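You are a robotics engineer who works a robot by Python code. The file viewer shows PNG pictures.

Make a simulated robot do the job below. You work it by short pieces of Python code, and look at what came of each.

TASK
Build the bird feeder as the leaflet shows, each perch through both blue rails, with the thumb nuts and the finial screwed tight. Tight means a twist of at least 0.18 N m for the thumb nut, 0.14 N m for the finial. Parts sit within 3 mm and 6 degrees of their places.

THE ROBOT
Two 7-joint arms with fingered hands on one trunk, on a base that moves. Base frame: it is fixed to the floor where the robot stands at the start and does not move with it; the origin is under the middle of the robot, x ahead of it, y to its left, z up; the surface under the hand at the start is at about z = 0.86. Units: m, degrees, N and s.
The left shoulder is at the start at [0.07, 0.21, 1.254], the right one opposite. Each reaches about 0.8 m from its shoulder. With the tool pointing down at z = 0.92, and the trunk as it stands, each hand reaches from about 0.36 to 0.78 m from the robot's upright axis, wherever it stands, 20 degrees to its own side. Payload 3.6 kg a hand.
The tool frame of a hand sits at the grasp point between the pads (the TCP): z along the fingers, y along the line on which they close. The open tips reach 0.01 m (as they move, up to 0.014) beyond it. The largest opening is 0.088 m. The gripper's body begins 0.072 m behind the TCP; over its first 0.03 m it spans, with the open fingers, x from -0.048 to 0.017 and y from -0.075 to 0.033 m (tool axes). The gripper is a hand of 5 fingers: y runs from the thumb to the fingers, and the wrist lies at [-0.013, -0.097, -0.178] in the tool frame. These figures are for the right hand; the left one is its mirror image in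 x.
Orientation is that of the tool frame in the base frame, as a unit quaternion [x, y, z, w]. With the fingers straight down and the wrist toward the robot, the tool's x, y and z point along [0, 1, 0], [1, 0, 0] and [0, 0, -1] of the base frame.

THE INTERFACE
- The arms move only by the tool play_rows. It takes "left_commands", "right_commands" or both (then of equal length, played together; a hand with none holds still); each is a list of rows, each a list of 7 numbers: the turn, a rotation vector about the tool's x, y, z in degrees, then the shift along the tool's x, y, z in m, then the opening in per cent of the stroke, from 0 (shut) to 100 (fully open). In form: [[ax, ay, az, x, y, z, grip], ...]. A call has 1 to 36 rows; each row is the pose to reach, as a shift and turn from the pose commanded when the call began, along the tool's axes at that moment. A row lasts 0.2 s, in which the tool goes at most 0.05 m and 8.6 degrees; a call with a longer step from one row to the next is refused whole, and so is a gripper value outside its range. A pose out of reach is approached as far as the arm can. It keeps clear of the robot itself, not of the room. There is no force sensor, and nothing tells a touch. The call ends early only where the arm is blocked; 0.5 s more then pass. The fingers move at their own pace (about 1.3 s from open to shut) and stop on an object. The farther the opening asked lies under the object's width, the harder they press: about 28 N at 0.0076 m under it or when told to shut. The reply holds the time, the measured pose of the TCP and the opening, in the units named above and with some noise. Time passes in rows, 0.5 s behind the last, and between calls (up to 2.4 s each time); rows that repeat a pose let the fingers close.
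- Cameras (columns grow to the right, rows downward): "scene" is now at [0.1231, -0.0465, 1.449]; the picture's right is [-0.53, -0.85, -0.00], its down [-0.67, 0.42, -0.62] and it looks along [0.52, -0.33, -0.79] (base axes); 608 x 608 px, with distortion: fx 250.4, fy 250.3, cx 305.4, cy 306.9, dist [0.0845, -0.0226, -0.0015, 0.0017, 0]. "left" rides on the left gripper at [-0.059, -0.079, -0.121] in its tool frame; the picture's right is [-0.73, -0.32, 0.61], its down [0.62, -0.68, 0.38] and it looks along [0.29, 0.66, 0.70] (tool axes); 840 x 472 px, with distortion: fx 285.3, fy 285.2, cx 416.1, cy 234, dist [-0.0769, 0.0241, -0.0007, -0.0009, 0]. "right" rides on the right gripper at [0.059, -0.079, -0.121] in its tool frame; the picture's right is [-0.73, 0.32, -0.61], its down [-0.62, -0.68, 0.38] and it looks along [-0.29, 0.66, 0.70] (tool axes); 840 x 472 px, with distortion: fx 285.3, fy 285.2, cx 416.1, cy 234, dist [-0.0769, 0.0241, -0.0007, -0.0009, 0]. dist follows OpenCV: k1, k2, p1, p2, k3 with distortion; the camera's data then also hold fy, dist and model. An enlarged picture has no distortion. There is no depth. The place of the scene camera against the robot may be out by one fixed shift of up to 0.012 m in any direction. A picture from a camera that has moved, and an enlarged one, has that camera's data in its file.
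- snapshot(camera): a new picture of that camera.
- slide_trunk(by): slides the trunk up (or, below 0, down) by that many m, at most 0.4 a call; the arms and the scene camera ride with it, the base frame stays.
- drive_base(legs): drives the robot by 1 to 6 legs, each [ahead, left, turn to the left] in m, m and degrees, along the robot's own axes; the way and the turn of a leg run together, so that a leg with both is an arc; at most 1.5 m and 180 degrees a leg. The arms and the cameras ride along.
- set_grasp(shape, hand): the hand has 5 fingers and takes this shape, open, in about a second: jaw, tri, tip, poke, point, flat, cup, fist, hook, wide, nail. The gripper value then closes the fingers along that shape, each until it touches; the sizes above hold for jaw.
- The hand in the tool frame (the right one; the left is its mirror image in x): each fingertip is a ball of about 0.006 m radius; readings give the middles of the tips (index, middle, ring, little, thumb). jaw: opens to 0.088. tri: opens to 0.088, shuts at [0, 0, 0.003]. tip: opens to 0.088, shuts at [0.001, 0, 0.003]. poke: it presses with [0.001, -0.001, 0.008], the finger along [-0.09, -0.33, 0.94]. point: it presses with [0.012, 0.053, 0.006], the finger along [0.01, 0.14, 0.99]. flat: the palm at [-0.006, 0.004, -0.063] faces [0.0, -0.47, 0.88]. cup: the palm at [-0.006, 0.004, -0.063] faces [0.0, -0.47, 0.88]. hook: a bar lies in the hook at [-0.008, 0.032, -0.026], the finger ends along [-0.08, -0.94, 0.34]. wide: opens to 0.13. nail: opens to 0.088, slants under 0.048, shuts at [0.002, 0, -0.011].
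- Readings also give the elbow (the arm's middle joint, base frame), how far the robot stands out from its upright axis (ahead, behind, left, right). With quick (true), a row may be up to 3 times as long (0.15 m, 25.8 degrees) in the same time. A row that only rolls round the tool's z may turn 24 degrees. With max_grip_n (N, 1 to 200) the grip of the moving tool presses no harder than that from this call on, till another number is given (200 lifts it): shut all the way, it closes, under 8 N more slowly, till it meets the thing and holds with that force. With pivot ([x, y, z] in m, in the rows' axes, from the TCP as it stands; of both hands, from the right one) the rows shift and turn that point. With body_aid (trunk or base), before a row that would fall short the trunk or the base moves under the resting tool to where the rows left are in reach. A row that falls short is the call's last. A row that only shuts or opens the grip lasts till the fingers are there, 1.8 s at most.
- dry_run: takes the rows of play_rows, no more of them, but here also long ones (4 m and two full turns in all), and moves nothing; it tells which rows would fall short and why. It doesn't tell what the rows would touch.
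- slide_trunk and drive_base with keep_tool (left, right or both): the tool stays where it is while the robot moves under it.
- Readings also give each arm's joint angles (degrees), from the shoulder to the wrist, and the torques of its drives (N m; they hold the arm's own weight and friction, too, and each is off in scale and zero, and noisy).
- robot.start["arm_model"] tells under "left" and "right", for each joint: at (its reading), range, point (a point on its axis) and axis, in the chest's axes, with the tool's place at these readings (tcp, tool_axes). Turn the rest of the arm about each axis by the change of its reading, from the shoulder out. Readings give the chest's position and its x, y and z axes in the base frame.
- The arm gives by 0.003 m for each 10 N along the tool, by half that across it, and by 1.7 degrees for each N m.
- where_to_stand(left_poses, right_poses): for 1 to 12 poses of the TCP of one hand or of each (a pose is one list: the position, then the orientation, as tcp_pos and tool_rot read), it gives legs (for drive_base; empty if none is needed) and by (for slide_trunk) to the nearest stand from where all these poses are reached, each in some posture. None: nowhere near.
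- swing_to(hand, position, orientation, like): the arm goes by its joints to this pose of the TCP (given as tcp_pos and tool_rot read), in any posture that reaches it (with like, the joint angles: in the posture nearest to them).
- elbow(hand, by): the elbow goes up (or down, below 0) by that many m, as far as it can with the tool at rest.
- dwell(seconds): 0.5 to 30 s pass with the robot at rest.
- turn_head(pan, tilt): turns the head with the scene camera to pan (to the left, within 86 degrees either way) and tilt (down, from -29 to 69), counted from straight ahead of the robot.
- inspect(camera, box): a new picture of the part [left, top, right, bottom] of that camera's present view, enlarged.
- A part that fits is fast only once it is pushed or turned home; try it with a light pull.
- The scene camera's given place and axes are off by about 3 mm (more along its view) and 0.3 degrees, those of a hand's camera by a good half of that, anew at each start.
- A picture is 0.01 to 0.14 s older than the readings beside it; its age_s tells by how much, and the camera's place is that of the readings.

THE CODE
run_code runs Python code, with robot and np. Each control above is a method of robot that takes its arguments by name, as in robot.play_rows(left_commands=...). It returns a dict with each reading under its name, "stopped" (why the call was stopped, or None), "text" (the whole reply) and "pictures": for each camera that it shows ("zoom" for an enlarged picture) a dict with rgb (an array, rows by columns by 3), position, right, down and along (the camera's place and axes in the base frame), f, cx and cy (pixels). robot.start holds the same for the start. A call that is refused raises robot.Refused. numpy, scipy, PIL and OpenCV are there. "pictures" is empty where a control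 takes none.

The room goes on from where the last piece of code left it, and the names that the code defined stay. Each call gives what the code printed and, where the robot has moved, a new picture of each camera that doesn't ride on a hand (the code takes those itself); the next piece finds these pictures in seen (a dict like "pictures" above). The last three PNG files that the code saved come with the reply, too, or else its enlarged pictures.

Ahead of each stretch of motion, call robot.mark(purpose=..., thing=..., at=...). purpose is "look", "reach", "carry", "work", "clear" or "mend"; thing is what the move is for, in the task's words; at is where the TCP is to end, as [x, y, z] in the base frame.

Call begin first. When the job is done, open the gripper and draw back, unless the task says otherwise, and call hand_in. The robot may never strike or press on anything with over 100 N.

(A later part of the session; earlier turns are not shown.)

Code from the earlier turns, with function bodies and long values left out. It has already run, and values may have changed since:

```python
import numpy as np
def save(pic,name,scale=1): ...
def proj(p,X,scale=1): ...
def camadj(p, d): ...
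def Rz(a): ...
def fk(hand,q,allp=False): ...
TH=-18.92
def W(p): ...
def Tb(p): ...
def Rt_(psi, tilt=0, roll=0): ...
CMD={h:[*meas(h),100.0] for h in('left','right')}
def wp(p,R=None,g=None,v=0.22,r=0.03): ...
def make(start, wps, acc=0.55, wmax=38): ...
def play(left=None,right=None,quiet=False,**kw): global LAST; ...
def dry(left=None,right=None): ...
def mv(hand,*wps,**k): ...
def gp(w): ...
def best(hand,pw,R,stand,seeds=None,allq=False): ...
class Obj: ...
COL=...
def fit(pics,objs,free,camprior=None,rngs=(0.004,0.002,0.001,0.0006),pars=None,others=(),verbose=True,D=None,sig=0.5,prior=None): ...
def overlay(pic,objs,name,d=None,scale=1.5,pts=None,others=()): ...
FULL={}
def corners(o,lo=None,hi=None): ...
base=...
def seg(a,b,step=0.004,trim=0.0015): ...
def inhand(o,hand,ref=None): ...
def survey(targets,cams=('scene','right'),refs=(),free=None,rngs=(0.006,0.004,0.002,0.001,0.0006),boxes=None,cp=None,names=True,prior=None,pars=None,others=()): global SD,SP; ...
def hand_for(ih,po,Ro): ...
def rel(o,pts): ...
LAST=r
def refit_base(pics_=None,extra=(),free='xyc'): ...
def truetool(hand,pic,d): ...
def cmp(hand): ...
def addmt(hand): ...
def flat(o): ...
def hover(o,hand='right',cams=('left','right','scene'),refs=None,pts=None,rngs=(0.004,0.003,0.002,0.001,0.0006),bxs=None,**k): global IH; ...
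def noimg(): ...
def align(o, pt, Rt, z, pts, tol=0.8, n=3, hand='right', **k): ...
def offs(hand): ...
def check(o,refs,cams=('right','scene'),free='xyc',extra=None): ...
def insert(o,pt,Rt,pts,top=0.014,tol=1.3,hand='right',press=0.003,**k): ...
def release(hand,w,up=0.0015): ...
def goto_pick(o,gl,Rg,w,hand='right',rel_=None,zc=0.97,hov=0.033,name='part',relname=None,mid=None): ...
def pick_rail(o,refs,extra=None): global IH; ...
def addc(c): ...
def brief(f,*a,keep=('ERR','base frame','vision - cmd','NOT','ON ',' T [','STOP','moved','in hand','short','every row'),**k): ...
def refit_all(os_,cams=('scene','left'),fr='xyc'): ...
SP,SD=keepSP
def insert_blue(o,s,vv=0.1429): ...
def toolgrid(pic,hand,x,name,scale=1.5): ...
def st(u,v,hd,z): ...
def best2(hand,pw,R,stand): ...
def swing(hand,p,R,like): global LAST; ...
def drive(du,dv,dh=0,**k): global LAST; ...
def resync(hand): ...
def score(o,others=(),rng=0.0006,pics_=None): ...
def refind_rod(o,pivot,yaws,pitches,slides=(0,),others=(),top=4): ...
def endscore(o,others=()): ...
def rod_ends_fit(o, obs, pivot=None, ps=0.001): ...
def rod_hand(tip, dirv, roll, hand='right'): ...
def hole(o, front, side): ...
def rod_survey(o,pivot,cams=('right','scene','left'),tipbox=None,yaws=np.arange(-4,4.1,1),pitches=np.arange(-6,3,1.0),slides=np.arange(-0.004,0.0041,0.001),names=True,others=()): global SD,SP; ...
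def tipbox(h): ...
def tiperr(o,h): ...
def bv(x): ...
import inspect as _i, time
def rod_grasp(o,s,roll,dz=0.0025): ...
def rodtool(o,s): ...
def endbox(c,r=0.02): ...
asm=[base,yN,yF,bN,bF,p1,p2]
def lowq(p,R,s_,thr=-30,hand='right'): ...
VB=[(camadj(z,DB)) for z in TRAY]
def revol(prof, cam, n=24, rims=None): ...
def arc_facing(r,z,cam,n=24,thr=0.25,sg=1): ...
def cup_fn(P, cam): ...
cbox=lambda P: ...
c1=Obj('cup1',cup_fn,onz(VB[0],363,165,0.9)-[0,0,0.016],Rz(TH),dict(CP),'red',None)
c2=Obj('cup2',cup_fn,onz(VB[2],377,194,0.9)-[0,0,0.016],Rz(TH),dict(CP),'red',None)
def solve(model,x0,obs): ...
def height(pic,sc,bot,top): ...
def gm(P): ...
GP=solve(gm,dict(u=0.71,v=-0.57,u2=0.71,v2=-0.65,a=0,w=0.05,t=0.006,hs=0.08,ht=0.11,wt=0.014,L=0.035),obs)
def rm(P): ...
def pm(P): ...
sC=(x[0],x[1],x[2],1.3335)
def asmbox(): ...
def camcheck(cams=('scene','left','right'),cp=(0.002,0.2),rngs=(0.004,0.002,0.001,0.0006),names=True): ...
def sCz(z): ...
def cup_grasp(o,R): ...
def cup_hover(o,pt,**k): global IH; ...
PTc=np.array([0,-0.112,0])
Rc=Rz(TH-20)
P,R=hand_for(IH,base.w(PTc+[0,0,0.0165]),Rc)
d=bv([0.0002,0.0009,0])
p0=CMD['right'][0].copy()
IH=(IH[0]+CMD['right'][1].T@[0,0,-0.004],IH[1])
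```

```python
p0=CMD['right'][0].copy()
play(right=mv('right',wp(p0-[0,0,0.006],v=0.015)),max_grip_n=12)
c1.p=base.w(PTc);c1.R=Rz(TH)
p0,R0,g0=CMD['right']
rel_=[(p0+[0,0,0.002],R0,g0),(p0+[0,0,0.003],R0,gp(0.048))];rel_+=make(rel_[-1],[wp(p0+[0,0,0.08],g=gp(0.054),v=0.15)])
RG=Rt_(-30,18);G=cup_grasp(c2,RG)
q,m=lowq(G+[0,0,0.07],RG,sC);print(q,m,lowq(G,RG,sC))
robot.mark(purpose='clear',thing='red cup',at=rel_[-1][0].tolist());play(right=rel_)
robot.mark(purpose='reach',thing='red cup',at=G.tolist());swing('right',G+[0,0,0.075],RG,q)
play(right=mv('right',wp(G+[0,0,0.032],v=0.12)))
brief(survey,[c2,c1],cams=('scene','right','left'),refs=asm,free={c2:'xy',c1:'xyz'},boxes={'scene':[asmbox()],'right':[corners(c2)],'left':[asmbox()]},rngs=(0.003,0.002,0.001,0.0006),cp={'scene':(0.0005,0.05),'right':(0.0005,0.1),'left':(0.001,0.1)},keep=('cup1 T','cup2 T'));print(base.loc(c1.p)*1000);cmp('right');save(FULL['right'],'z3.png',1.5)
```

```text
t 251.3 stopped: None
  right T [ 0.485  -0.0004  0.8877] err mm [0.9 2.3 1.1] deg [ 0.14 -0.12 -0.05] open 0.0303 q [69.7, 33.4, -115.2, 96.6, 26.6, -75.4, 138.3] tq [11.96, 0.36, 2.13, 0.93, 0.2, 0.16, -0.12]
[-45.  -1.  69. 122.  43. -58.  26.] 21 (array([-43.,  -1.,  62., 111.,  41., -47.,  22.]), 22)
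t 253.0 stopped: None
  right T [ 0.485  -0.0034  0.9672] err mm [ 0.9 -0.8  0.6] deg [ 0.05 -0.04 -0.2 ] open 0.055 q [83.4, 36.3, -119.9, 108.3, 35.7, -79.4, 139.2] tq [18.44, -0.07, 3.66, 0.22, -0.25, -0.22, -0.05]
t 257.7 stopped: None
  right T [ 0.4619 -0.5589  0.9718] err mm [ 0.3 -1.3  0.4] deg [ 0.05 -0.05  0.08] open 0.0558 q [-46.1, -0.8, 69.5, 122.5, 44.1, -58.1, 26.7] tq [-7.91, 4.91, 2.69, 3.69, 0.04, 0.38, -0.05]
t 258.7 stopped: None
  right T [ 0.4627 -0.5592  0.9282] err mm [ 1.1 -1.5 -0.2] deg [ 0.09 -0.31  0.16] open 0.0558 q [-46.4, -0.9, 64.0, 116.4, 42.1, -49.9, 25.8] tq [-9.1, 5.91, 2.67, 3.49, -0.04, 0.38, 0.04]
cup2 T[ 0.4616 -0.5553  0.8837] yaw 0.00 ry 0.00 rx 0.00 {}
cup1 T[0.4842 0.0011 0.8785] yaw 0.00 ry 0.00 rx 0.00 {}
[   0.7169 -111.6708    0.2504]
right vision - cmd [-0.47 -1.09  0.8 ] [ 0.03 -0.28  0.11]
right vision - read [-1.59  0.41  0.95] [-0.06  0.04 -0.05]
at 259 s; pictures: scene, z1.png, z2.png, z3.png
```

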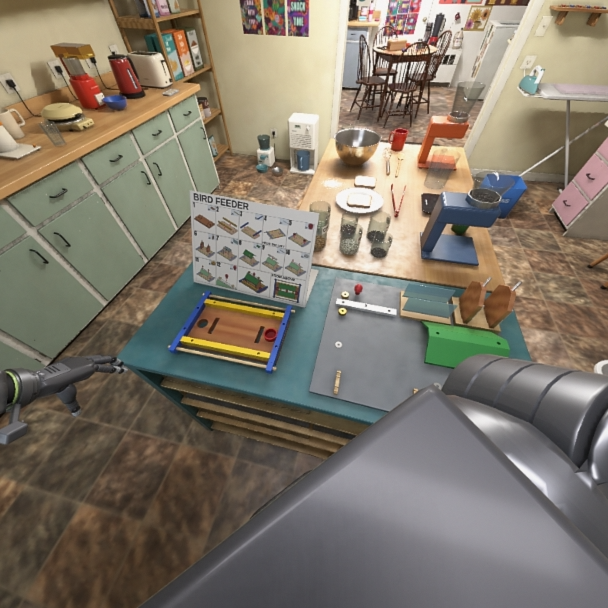

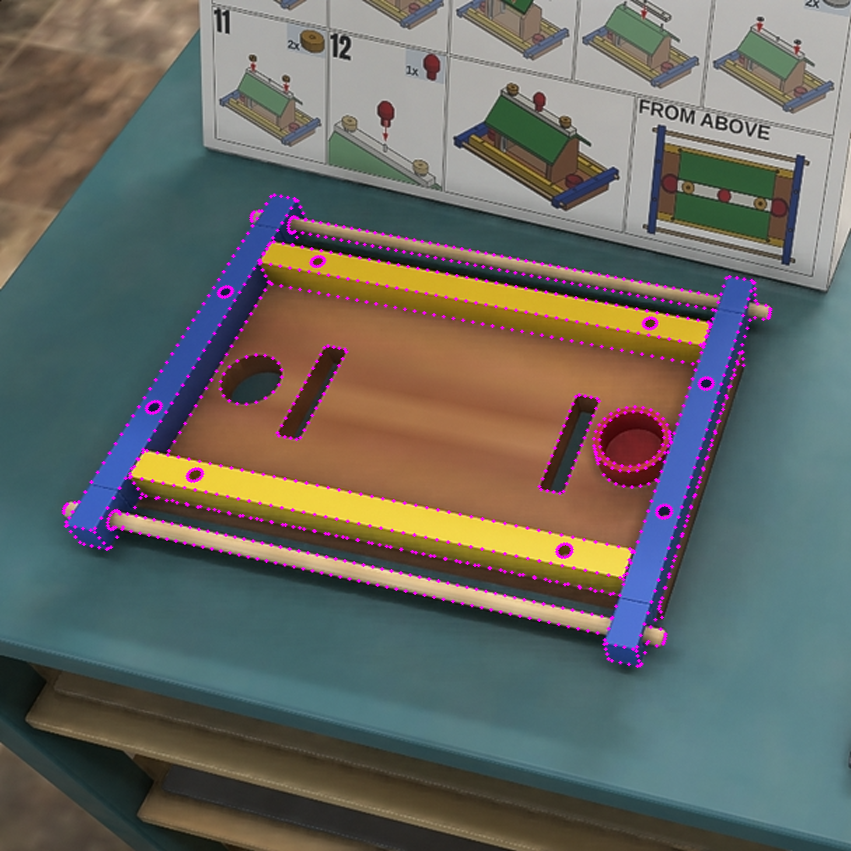

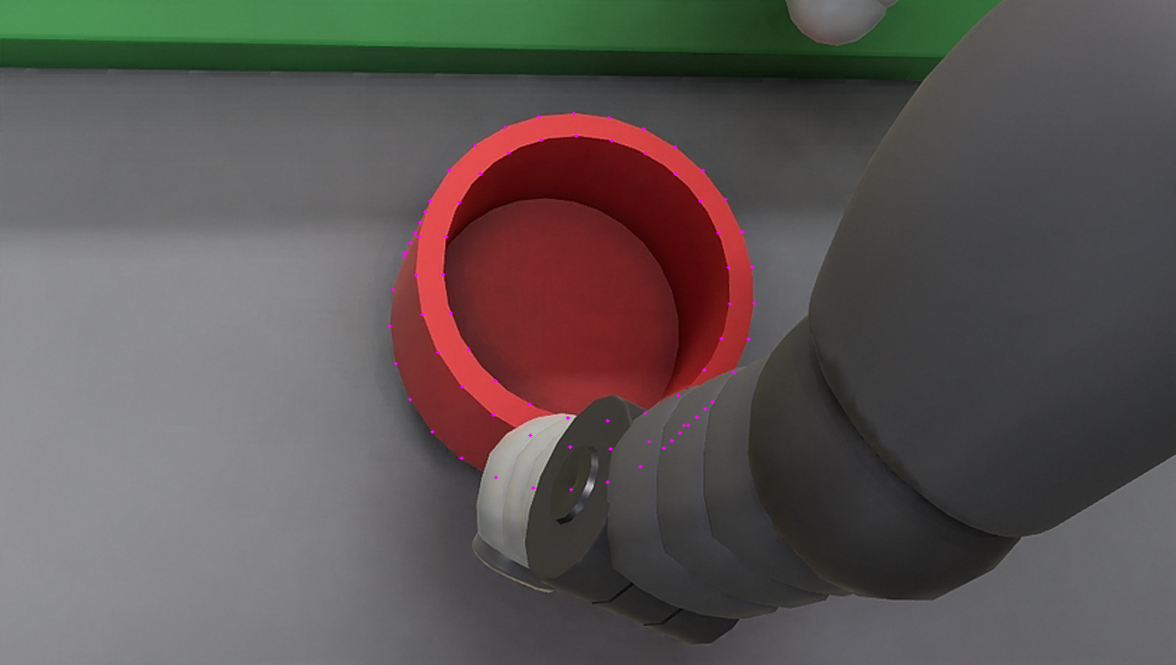

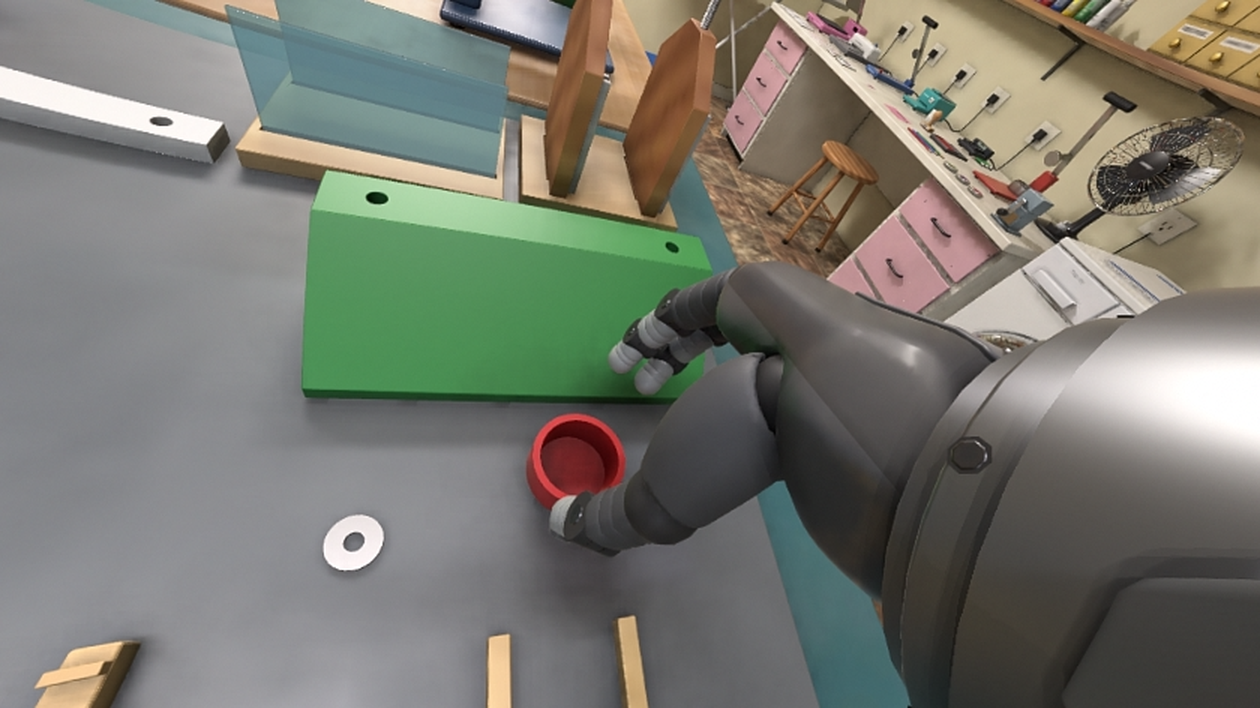

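```python
VC=[camadj(robot.inspect(camera='scene',box=b)['pictures']['zoom'],SD['scene']) for b in([450,268,530,340],[395,270,460,330],[415,310,515,375],[328,276,402,325],[322,330,356,360])]
VR2=[camadj(FULL['right'],SD['right'])]+[camadj(robot.inspect(camera='right',box=b)['pictures']['zoom'],SD['right']) for b in([330,0,490,160],[140,0,350,140],[190,100,490,280],[200,330,270,390])]
of=offs('right');G=cup_grasp(c2,RG)-of*0.7
seq=mv('right',wp(G,RG,v=0.07));play(right=seq+[(G,RG,gp(0.02))],max_grip_n=8);print(LAST['right_fingertips'])
IH=inhand(c2,'right',ref=(G+of*0.7,RG))
PTc=np.array([0,0.112,0]);Rc=Rz(TH+40)
P,R=hand_for(IH,base.w(PTc+[0,-0.002,0.028]),Rc)
seq=mv('right',wp(G+[0,0,0.07],v=0.15,r=0.03),wp(W([0.52,-0.2,0.97]),Rt_(30,22),r=0.08),wp(P+W([0.0,-0.05,0.045]),R,r=0.04),wp(P+[0,0,0.025],r=0.015),wp(P,v=0.08))
r=dry(right=seq)
if 'every row' in r['text']:
    robot.mark(purpose='carry',thing='red cup',at=(P-[0,0,0.028]).tolist());play(right=seq);x=brief(cup_hover,c2,PTc,keep=('ERR','in hand',' T['))
```

```text
t 261.1 stopped: None
  right T [ 0.4606 -0.557   0.8969] err mm [-0.9 -1.7  1.1] deg [ 0.09 -0.31  0.16] open 0.0328 q [-44.5, -1.4, 61.4, 111.4, 40.8, -45.6, 23.3] tq [-8.35, 5.45, 2.84, 3.75, 0.02, 0.33, 0.01]
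[[0.0078, 0.0213, 0.0025], [-0.0069, 0.0218, 0.0031], [-0.0208, -0.006, -0.0502], [-0.03, -0.0054, -0.056], [-0.0005, -0.0254, 0.0034]]
cup2 in hand [-3.   0.  12.3] [ 28.77   8.89 -15.72]
every row is in reach
right fingertips at the last pose, as now bent (base frame): [[0.553, 0.058, 0.918], [0.551, 0.044, 0.914], [0.518, 0.019, 0.96], [0.516, 0.009, 0.963], [0.505, 0.058, 0.916]]
t 266.8 stopped: None
  right T [0.483  0.2225 0.9184] err mm [-1.   0.7 -0.5] deg [-0.12  0.   -0.11] open 0.0333 q [46.2, -3.1, -47.6, 47.3, -3.5, -59.7, 87.3] tq [20.14, -3.48, 1.37, 4.19, -0.28, 0.23, -0.01]
cup2 T[0.4825 0.2235 0.9057] yaw 40.05 ry -0.89 rx 4.00 {}
cup2 in hand [-2.3 -1.2 13.2] [ 29.06   8.05 -11.67]
ERR shoulder, foot [[-1.38, -1.29, 27.43], [-1.84, -0.4, 13.47]]
at 267 s; pictures: scene, z1.png, z2.png, z3.png
```

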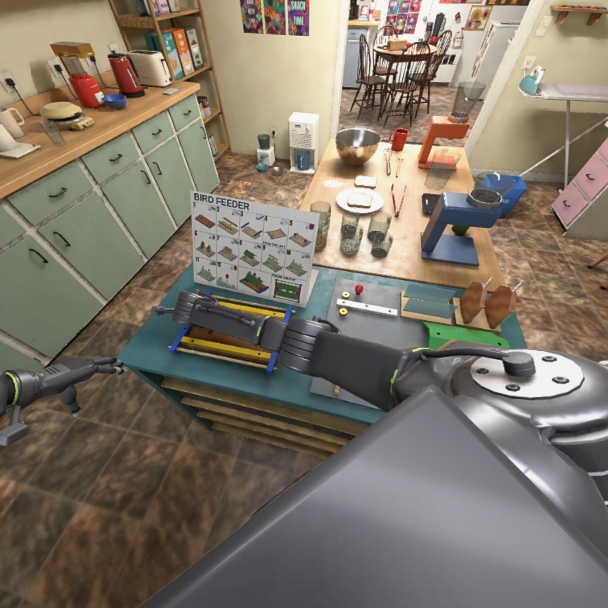

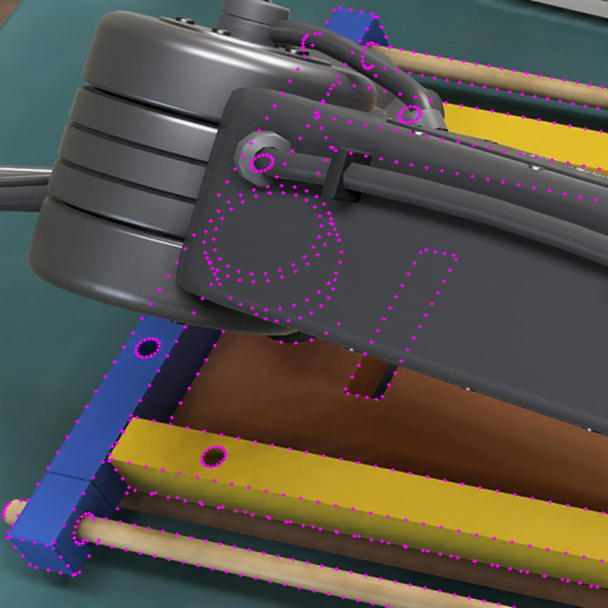

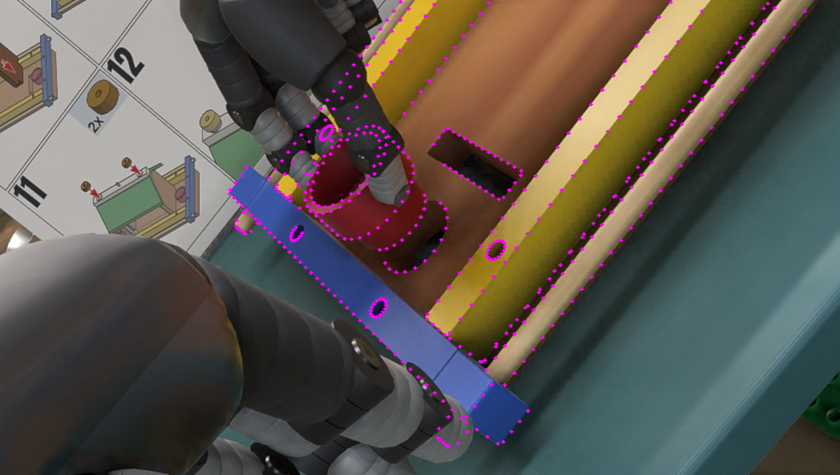

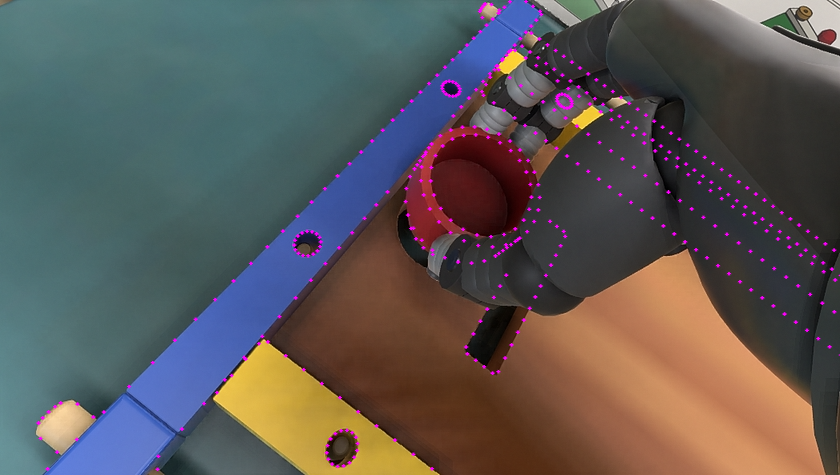

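```python
P,R=hand_for(IH,base.w(PTc+[0,0,0.0165]),Rc)
seq=mv('right',wp(P+[0,0,0.005],R,v=0.025,r=0.002),wp(P,v=0.02),wmax=10)
r=dry(right=seq+[(P-[0,0,0.02],R,seq[-1][2])])
if 'every row' in r['text']: play(right=seq);x=brief(cup_hover,c2,PTc,keep=('ERR','in hand',' T['));noimg()
```

```text
every row is in reach
right fingertips at the last pose, as now bent (base frame): [[0.554, 0.059, 0.887], [0.551, 0.045, 0.884], [0.521, 0.022, 0.936], [0.518, 0.012, 0.938], [0.508, 0.059, 0.886]]
t 268.6 stopped: None
  right T [0.4863 0.2236 0.9085] err mm [ 1.3 -0.5  0.4] deg [-0.24  0.07  0.07] open 0.0333 q [52.7, -4.3, -61.6, 38.5, 5.2, -58.6, 92.6] tq [21.41, -2.86, 1.62, 3.23, -0.24, 0.06, 0.07]
cup2 T[0.4832 0.2252 0.8951] yaw 39.99 ry 0.30 rx -0.03 {}
cup2 in hand [-1.8 -1.8 12.9] [ 28.99   8.34 -11.71]
ERR shoulder, foot [[-0.65, 0.38, 16.84], [-0.7, 0.32, 2.84]]
at 269 s; pictures: scene, z2.png, z3.png, z1.png
```

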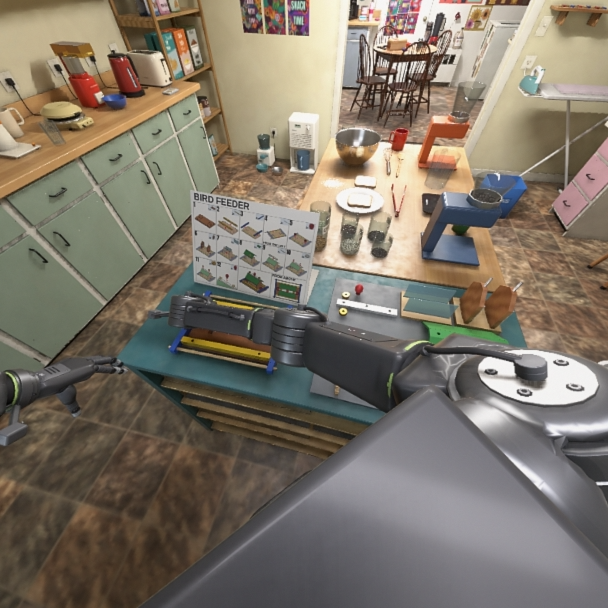

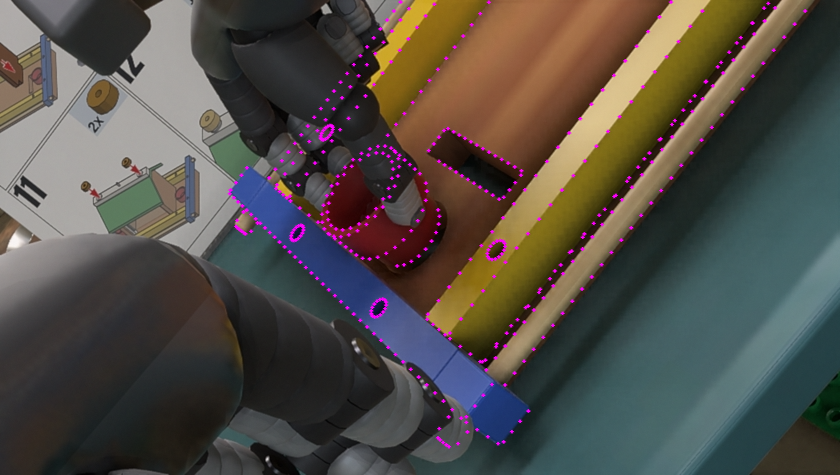

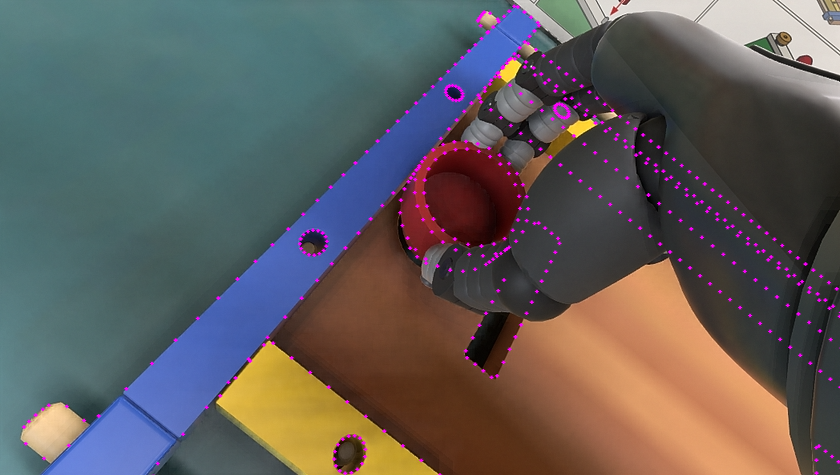

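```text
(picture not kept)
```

```python
p0=CMD['right'][0].copy();d=bv([0.0005,-0.0003,0])
robot.mark(purpose='work',thing='red cup',at=(p0+d-[0,0,0.0168]).tolist())
play(right=mv('right',wp(p0+d-[0,0,0.002],v=0.01,r=0),wp(p0+d-[0,0,0.007],v=0.012,r=0),wp(p0+d-[0,0,0.0195],v=0.025)))
IH=(IH[0]+CMD['right'][1].T@[0,0,0.0025],IH[1]);x=brief(cup_hover,c2,PTc,keep=('ERR','in hand',' T['))
save(VC[0],'z1.png',1.8);save(VR2[1],'z2.png',1.5);save(VC[1],'z3.png',1.6)
```

```text
t 270.3 stopped: None
  right T [0.4855 0.2246 0.8915] err mm [0.1 0.9 2.9] deg [-0.15  0.01  0.06] open 0.0337 q [56.0, -6.1, -73.3, 30.5, 13.7, -52.8, 97.4] tq [17.84, -2.21, 1.17, 1.58, -0.02, -0.08, 0.0]
cup2 T[0.4835 0.2252 0.8783] yaw 39.97 ry -0.06 rx 0.27 {}
cup2 in hand [-0.8 -1.9 10.4] [ 29.05   7.98 -11.4 ]
ERR shoulder, foot [[-0.35, 0.37, -0.01], [-0.38, 0.43, -14.01]]
at 270 s; pictures: scene, z1.png, z2.png, z3.png
```

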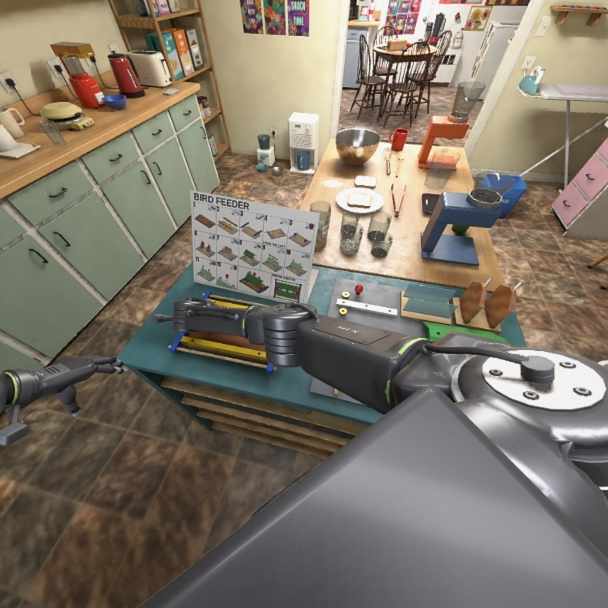

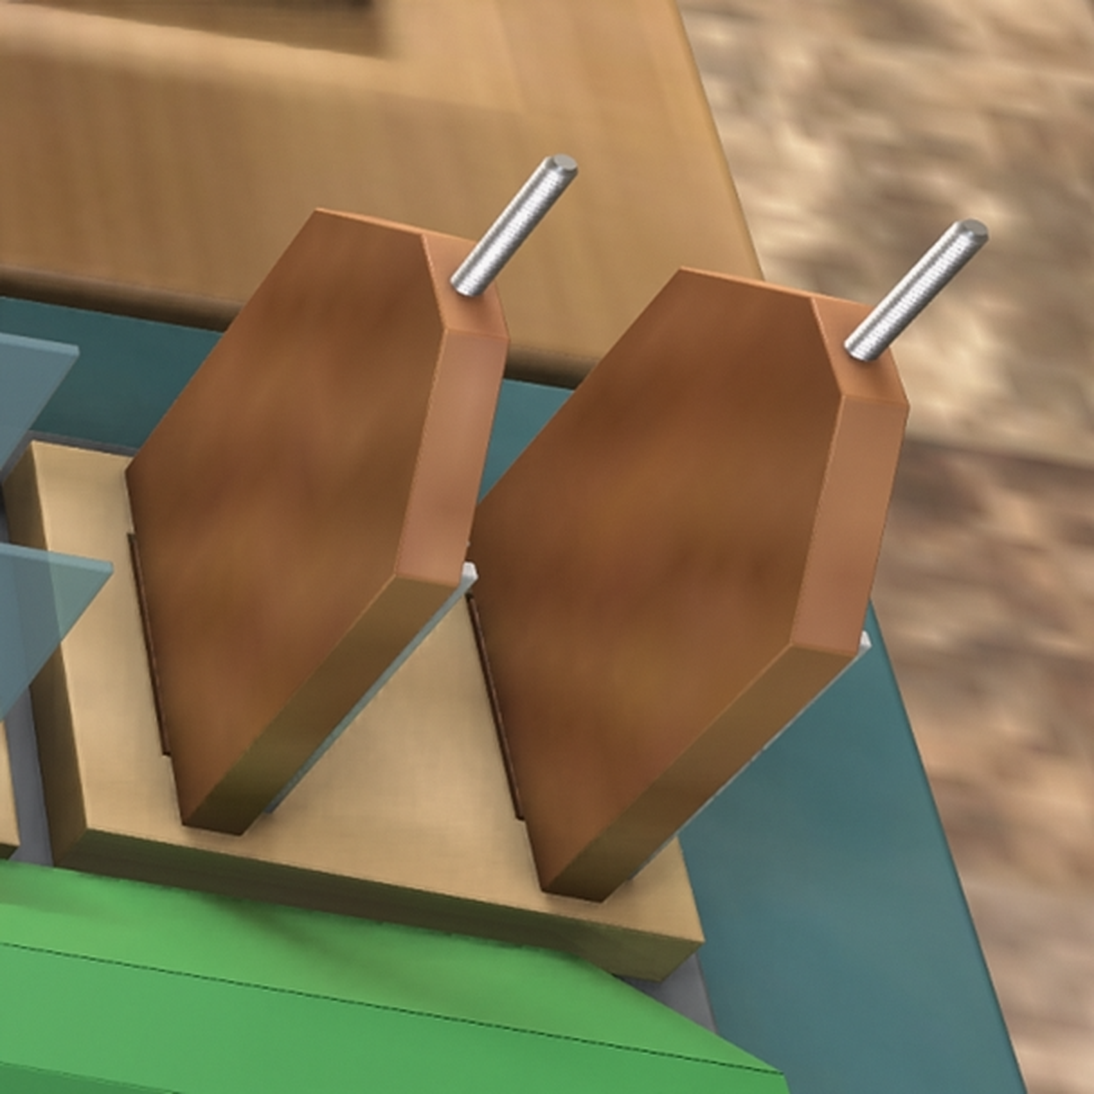

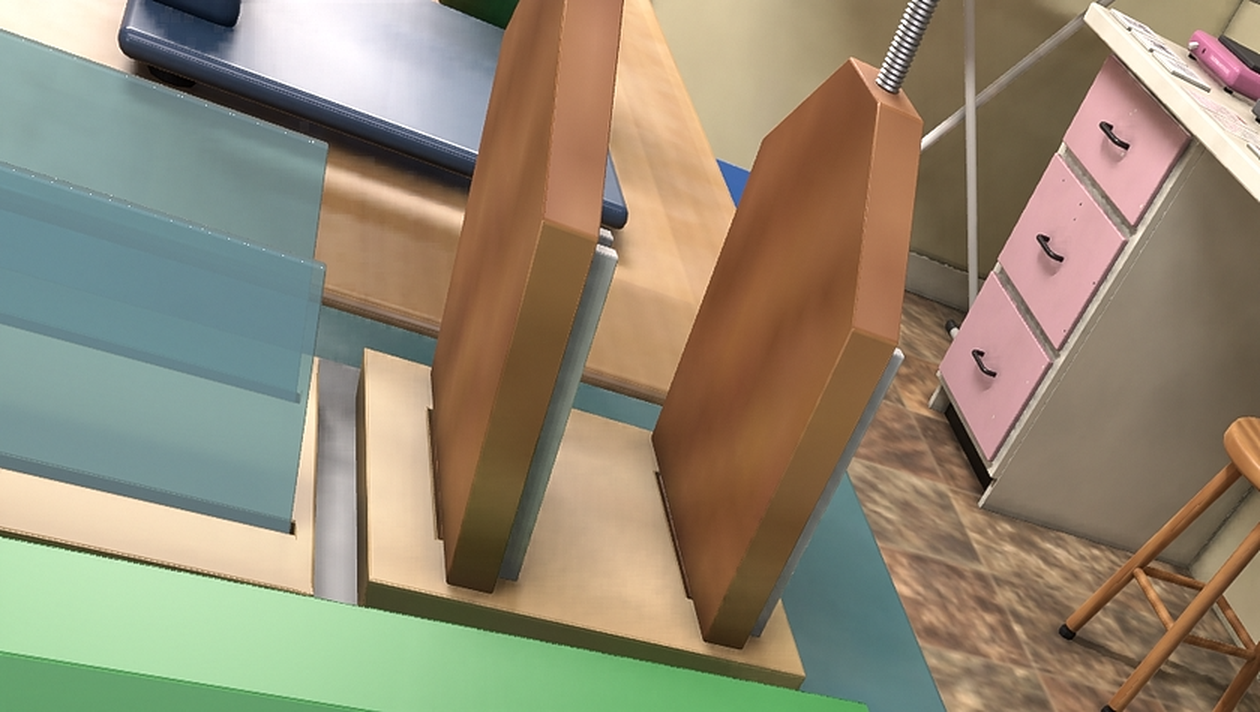

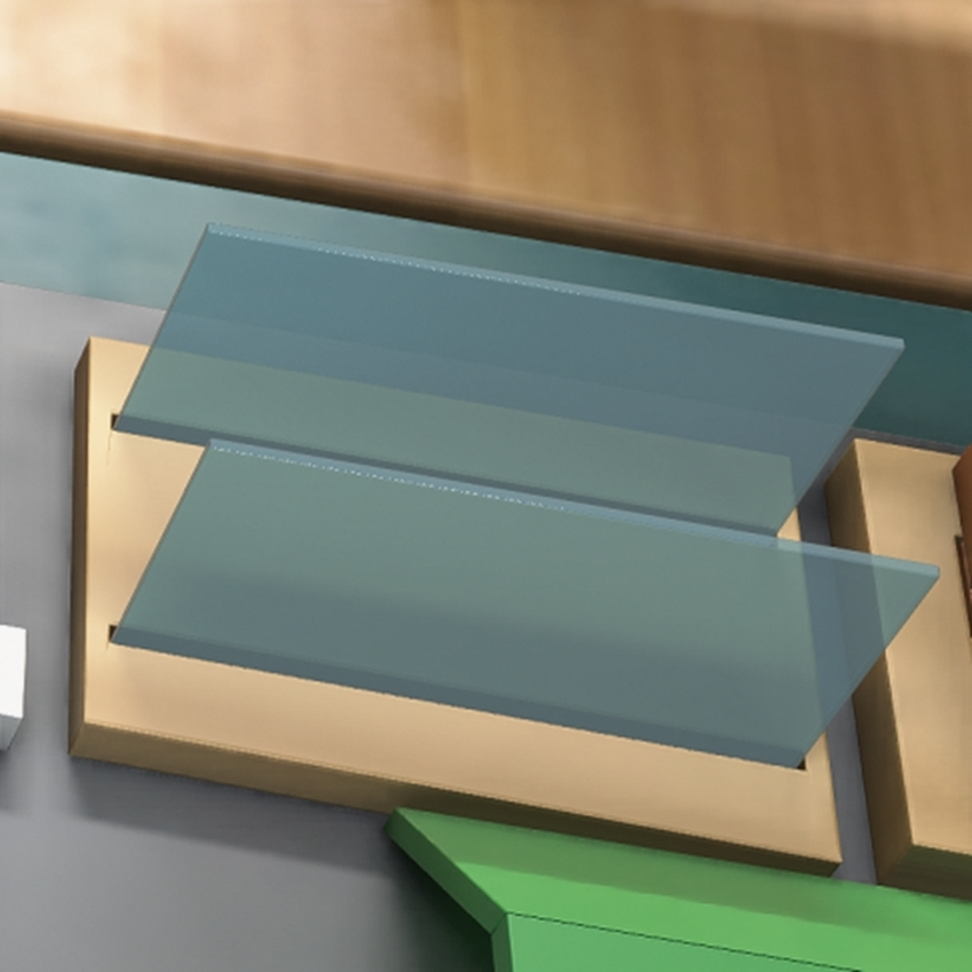

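```python
c2.p=base.w(PTc);c2.R=Rz(TH)
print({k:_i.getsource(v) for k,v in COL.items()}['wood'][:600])
def prism(poly,y0,y1,cam,step=0.005,skip=(),skipv=()):
    # poly: (x,z) points, counter-clockwise in x-z; convex parts only
    n=len(poly);P=np.array(poly,float);out=[];vis=[]
    for i in range(n):
        a,b=P[i],P[(i+1)%n];nr=np.array([b[1]-a[1],0,a[0]-b[0]]);nr/=np.linalg.norm(nr);d=cam-np.array([(a[0]+b[0])/2,(y0+y1)/2,(a[1]+b[1])/2]);vis.append(nr@d/np.linalg.norm(d))
    def ok(a,b): return max(a,b)>0.1 and (min(abs(a),abs(b))>0.05 or min(a,b)<0)
    for i in range(n):
        a,b=P[i],P[(i+1)%n]
        if i not in skip:
            for y,s in((y0,-1),(y1,1)):
                d=cam-np.array([(a[0]+b[0])/2,y,(a[1]+b[1])/2])
                if ok(vis[i],s*d[1]/np.linalg.norm(d)): out.append(seg([a[0],y,a[1]],[b[0],y,b[1]],step))
        if i not in skipv and ok(vis[i],vis[i-1]): out.append(seg([a[0],y0,a[1]],[a[0],y1,a[1]],0.003 if y1-y0<0.03 else step))
    return out
def gable_fn(P,cam):
    w,t,hs,ht,wt=[P[k] for k in('w','t','hs','ht','wt')]
    o=prism([(-w,0),(w,0),(w,hs),(wt,ht),(-wt,ht),(-w,hs)],-t,t,cam,skip=(0,))
    for y in(t,-t):
        if cam[1]*np.sign(y)>0.02: o+=[seg([s*w,y,0],[s*0.032,y,0],0.004) for s in(1,-1)]
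    if P.get('ten'):
        for X,Tn in prism([(-0.03,-P['td']),(0.03,-P['td']),(0.03,0),(-0.03,0)],-t,t,cam,0.004,skip=(2,),skipv=(2,3)):
            k=np.abs(X[:,1]-np.sign(cam[1])*t)<1e-6;o.append((X[k],Tn[k]))
    return o
def gbox(P):
    w,t,hs,ht,wt=[P[k] for k in('w','t','hs','ht','wt')]
    return [([-w,-t,-0.0],[w,t,hs]),([-(w+wt)/2,-t,hs-0.001],[(w+wt)/2,t,(hs+ht)/2]),([-wt,-t,hs],[wt,t,ht])]
def gcorn(o): return corners(o,[-0.05,-0.012,-0.016],[0.05,0.012,0.15])
GPAR=dict(w=0.05,t=0.006,hs=0.0843,ht=0.1147,wt=0.013,L=0.034,td=0.014,ten=0)
gA=Obj('gableA',gable_fn,W([GP['u'],GP['v'],0.8837]),Rz(TH-1),dict(GPAR),'wood',gbox);gB=Obj('gableB',gable_fn,W([GP['u2'],GP['v2'],0.8837]),Rz(TH-1),dict(GPAR),'wood',gbox)
pics=[(VB[3],'b'),(VC[0],'c'),(VR2[1],'r')]
DD=fit(pics,[gA,gB],{gA:'xyzc',gB:'xyzc'},{'b':(0.0005,0.05),'c':(0.0005,0.05),'r':(0.001,0.1)},pars={gA:['w','t','hs','ht','wt'],gB:['w','t','hs','ht','wt']},rngs=(0.003,0.002,0.001,0.0006))
for i,(p,g) in enumerate(pics): overlay(p,[gA,gB],f'z{i+1}.png',DD[g],scale=1.4,pts=np.vstack([o.w([[0,0,o.par['ht']+0.034]]) for o in(gA,gB)]))
```

```text
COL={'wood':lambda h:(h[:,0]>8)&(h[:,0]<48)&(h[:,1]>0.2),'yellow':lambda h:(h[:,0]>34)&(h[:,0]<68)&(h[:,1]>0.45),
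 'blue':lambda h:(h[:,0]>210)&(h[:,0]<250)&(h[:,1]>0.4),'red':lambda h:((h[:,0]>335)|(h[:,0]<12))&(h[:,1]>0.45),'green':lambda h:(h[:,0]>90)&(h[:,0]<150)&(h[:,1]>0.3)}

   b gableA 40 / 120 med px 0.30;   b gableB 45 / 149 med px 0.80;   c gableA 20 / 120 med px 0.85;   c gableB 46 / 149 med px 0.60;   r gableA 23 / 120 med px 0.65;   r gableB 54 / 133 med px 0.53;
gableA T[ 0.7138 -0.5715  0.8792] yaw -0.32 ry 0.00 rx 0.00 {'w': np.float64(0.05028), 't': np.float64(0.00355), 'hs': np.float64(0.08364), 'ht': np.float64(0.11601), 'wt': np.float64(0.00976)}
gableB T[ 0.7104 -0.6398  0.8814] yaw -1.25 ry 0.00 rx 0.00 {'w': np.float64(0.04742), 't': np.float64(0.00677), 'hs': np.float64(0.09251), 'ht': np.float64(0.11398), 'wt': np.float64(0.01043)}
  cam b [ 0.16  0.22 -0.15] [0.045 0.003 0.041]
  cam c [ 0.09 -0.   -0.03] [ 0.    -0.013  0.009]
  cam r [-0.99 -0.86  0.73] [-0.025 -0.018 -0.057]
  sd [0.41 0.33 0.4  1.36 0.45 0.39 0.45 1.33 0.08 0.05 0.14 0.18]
at 270 s; pictures: z1.png, z2.png, z3.png
```

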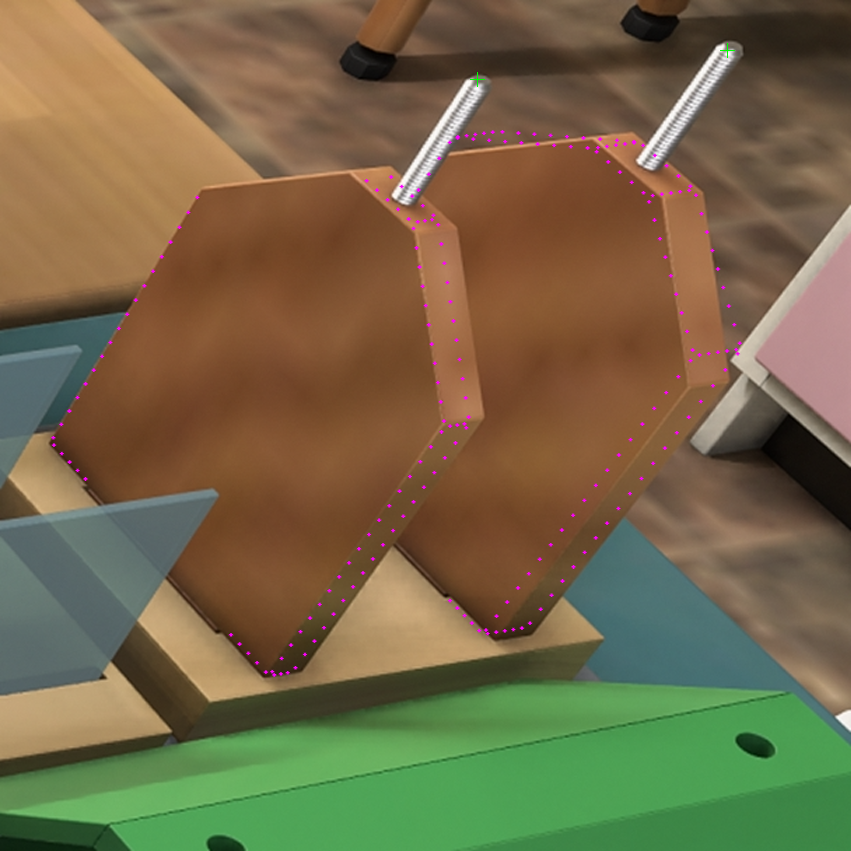

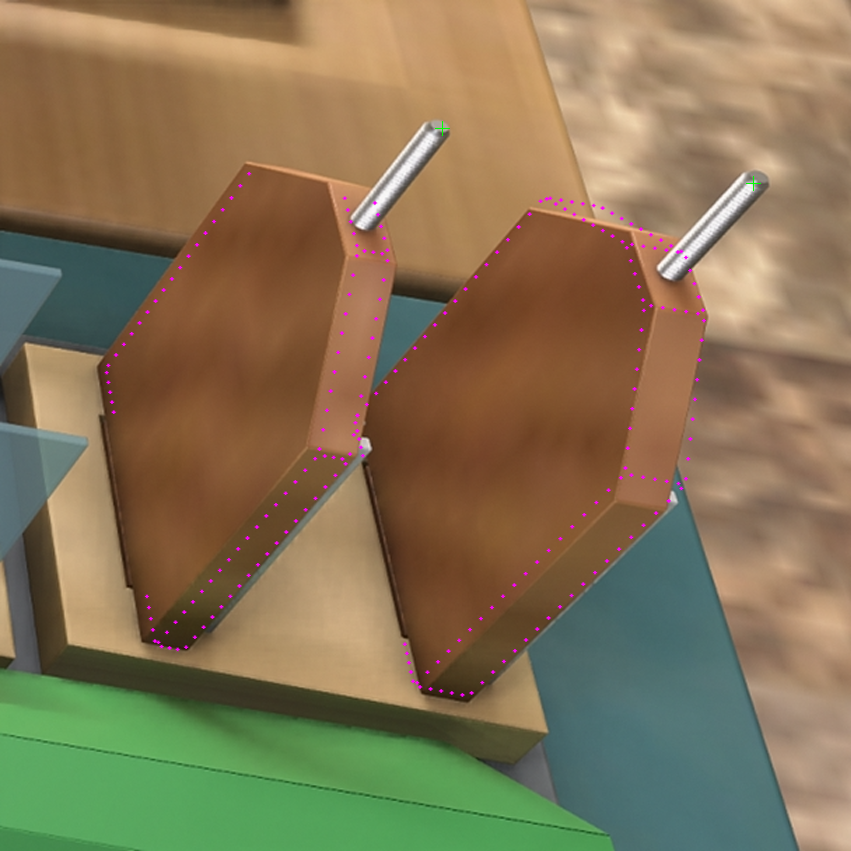

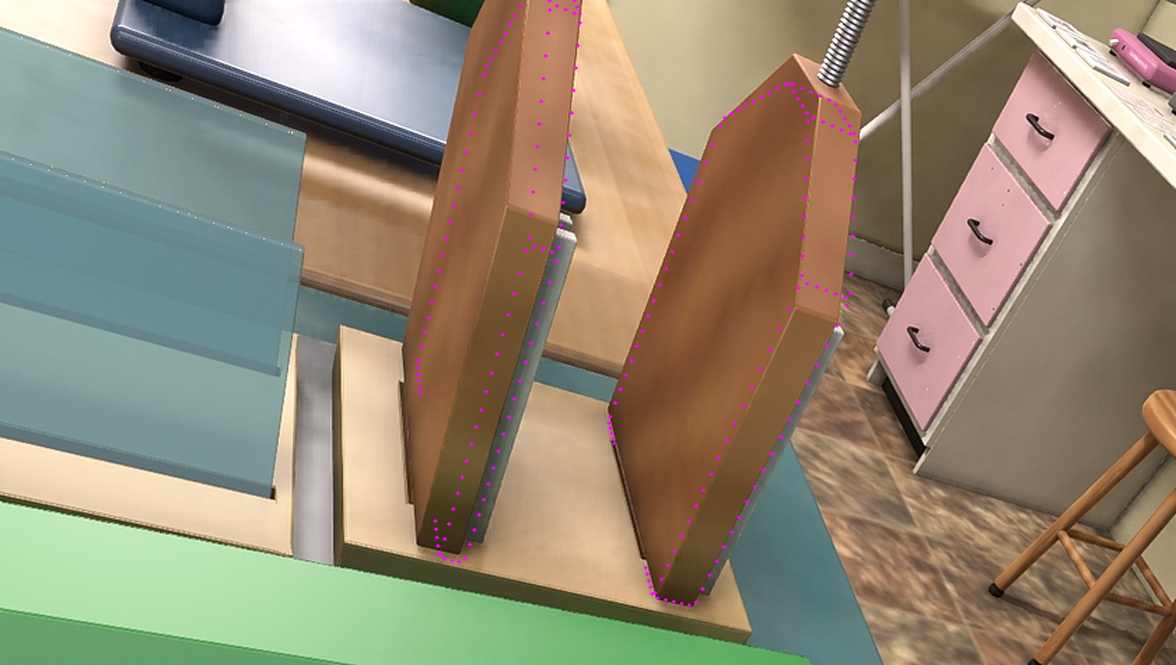

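```python
def gm(P):
    w,t,hs,ht,wt,L=[P[k] for k in('w','t','hs','ht','wt','L')]
    X=np.array([[-w,t,0],[-w,-t,0],[w,t,0],[-w,t,hs],[-w,-t,hs],[w,t,hs],[-wt,t,ht],[-wt,-t,ht],[wt,t,ht],[wt,-t,ht],[0,0,ht],[0,0,ht+L]])
    return np.vstack([W([P['u'],P['v'],P['z']])+X@Rz(TH+np.degrees(P['a'])).T,W([P['u2'],P['v2'],P['z']])+X@Rz(TH+np.degrees(P['a2'])).T])
ob=[(341,869),(388,862),(65,569),(569,545),(621,538),(260,242),(535,299),(586,291),(451,222),(502,214),(519,256),(617,103)]
obs=[(VB[3],1.8,i,uv) for i,uv in enumerate(ob)]+[(VB[3],1.8,12+i,uv) for i,uv in{0:(638,822),1:(685,816),3:(885,498),4:(936,490),6:(853,254),7:(903,246),8:(763,179),9:(813,171),10:(835,212),11:(940,60)}.items()]
obs+=[(VC[0],1.8,i,uv) for i,uv in{0:(182,824),1:(241,833),2:(125,472),3:(396,574),4:(458,585),5:(317,209),6:(444,330),7:(508,339),8:(423,235),10:(469,285),11:(562,163),12:(541,890),13:(601,901),15:(791,643),16:(857,654),17:(681,268),18:(841,396),19:(908,406),20:(811,296),22:(863,350),23:(973,228)}.items()]
o3=[(VR2[1],1.5,i,uv) for i,uv in{0:(447,583),1:(494,591),3:(542,221),4:(597,240),2:(431,372),12:(703,641),13:(742,648),15:(852,328),16:(896,343),17:(762,143),18:(878,103),19:(921,121),20:(853,58),14:(652,437)}.items()]
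x0=dict(u=0.71,v=-0.57,u2=0.71,v2=-0.64,z=0.884,a=0,a2=0,w=0.05,t=0.006,hs=0.085,ht=0.115,wt=0.013,L=0.034)
GP=solve(gm,x0,obs);GP3=solve(gm,x0,o3+obs)
print([ (proj(pic,gm(GP)[i],sc)[0]-uv).round(0).tolist() for pic,sc,i,uv in o3])
```

```text
{'u': np.float64(0.708), 'v': np.float64(-0.5673), 'u2': np.float64(0.7068), 'v2': np.float64(-0.6373), 'z': np.float64(0.8855), 'a': np.float64(-0.0174), 'a2': np.float64(-0.0171), 'w': np.float64(0.0498), 't': np.float64(0.0057), 'hs': np.float64(0.0843), 'ht': np.float64(0.1144), 'wt': np.float64(0.0128), 'L': np.float64(0.0337)} rms 1.27
{'u': np.float64(0.7071), 'v': np.float64(-0.5662), 'u2': np.float64(0.7059), 'v2': np.float64(-0.6361), 'z': np.float64(0.8865), 'a': np.float64(-0.0212), 'a2': np.float64(-0.0177), 'w': np.float64(0.0497), 't': np.float64(0.0057), 'hs': np.float64(0.0841), 'ht': np.float64(0.1143), 'wt': np.float64(0.0128), 'L': np.float64(0.0337)} rms 2.62
[[10.0, 1.0], [7.0, 3.0], [11.0, 4.0], [10.0, 4.0], [8.0, 4.0], [8.0, 0.0], [6.0, 2.0], [8.0, 4.0], [8.0, 4.0], [8.0, 1.0], [8.0, 5.0], [9.0, 6.0], [4.0, 5.0], [6.0, 2.0]]
at 270 s; pictures: none, as the robot has not moved
```

```python
def prism(poly,y0,y1,cam,step=0.005,skip=(),skipv=()):
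    n=len(poly);P=np.array(poly,float);out=[];vis=[]
    for i in range(n):
        a,b=P[i],P[(i+1)%n];nr=np.array([b[1]-a[1],0,a[0]-b[0]]);nr/=np.linalg.norm(nr);d=cam-np.array([(a[0]+b[0])/2,(y0+y1)/2,(a[1]+b[1])/2]);vis.append(nr@d/np.linalg.norm(d))
    def ok(a,b): return max(a,b)>0.12
    for i in range(n):
        a,b=P[i],P[(i+1)%n]
        if i not in skip:
            for y,s in((y0,-1),(y1,1)):
                d=cam-np.array([(a[0]+b[0])/2,y,(a[1]+b[1])/2])
                if ok(vis[i],s*d[1]/np.linalg.norm(d)): out.append(seg([a[0],y,a[1]],[b[0],y,b[1]],step))
        if i not in skipv and ok(vis[i],vis[i-1]): out.append(seg([a[0],y0,a[1]],[a[0],y1,a[1]],0.003 if y1-y0<0.03 else step))
    return out
GPAR=dict(w=0.0499,t=0.0059,hs=0.0844,ht=0.1145,wt=0.0128,L=0.034,td=0.014,ten=0)
gA.par=dict(GPAR);gB.par=dict(GPAR);gA.p=W([0.708,-0.5673,0.8856]);gB.p=W([0.7068,-0.6373,0.8856]);gA.R=Rz(TH-1);gB.R=Rz(TH-1)
pics=[(VB[3],'b'),(VC[0],'c')]
DD=fit(pics,[gA,gB],{gA:'xyzc',gB:'xyzc'},{'b':(0.0005,0.05),'c':(0.0005,0.05)},rngs=(0.001,0.0006));overlay(VC[0],[gA,gB],'z1.png',DD['c'],scale=1.4)
def armpts(q,s_,hand='right'):
    p,R,pts,axs=fk(hand,np.array(q,float),True);Rw=Rz(s_[2]);o=np.array([s_[0],s_[1],s_[3]])
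    return Tb(o+Rw@p),Rw@R,np.array([Tb(o+Rw@x) for x in pts])
def showpath(q0,q1,s_,hand='right',n=8):
    for t in np.linspace(0,1,n+1):
        p,R,pts=armpts(np.array(q0)*(1-t)+np.array(q1)*t,s_,hand);print(round(t,2),'tcp',p.round(3),'elbow',pts[3].round(2),'wrist',pts[5].round(2))
def gable_grasp(o,psi,tilt,x=0.0,z=0.102):
    R=o.R@Rz(-TH)@Rt_(psi,tilt);return o.w([x,0,z])-R@np.array([0,-0.001,0.003]),R
G,RG=gable_grasp(gA,90,-40,-0.003);H=G-RG[:,2]*0.10
q1,m=lowq(H,RG,sC);print(q1,m,lowq(G,RG,sC),lowq(G+[0,0,0.08],RG,sC))
p0,R0,g0=CMD['right'];Pup=p0+W([-0.01,-0.05,0.11]);q0,m=best('right',Pup,R0,sC,seeds=[LAST['right_joint angles']]);print(q0)
showpath(q0,q1,sC)
```

```text
b gableA 118 / 126 med px 0.26;   b gableB 95 / 126 med px 0.30;   c gableA 120 / 126 med px 0.19;   c gableB 119 / 126 med px 0.25;
gableA T[ 0.7074 -0.5667  0.8859] yaw -1.05 ry 0.00 rx 0.00 {}
gableB T[ 0.7062 -0.6367  0.886 ] yaw -1.14 ry 0.00 rx 0.00 {}
  cam b [ 0.01 -0.01  0.05] [-0.015 -0.002  0.002]
  cam c [-0.01  0.01 -0.05] [ 0.015 -0.002 -0.001]
  sd [0.26 0.27 0.25 0.56 0.27 0.28 0.26 0.68 0.16 0.16 0.16 0.2 ]
[ -51.   43.   70.   84.  106.  -66. -116.] 15 (array([ -42.,   58.,   46.,   56.,  125.,  -56., -136.]), 24) (array([ -49.,   57.,   63.,   67.,  114.,  -63., -121.]), 17)
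[  91.0946    9.628  -125.5302   76.1389   52.7523  -58.6965  129.0753]
0.0 tcp [0.475 0.174 0.999] elbow [ 0.43 -0.14  1.32] wrist [0.39 0.1  1.17]
0.12 tcp [0.358 0.166 0.953] elbow [ 0.43 -0.16  1.24] wrist [0.36 0.1  1.15]
0.25 tcp [0.311 0.149 0.952] elbow [ 0.42 -0.21  1.17] wrist [0.38 0.08 1.13]
0.38 tcp [0.333 0.113 0.949] elbow [ 0.4  -0.27  1.11] wrist [0.44 0.02 1.09]
0.5 tcp [0.399 0.038 0.924] elbow [ 0.37 -0.34  1.08] wrist [ 0.51 -0.09  1.04]
0.62 tcp [ 0.477 -0.086  0.893] elbow [ 0.33 -0.42  1.07] wrist [ 0.55 -0.23  1.01]
0.75 tcp [ 0.546 -0.251  0.888] elbow [ 0.29 -0.49  1.09] wrist [ 0.56 -0.4   1.02]
0.88 tcp [ 0.599 -0.424  0.942] elbow [ 0.26 -0.56  1.13] wrist [ 0.55 -0.55  1.09]
1.0 tcp [ 0.638 -0.561  1.065] elbow [ 0.24 -0.61  1.2 ] wrist [ 0.53 -0.66  1.21]
at 270 s; pictures: z1.png
```

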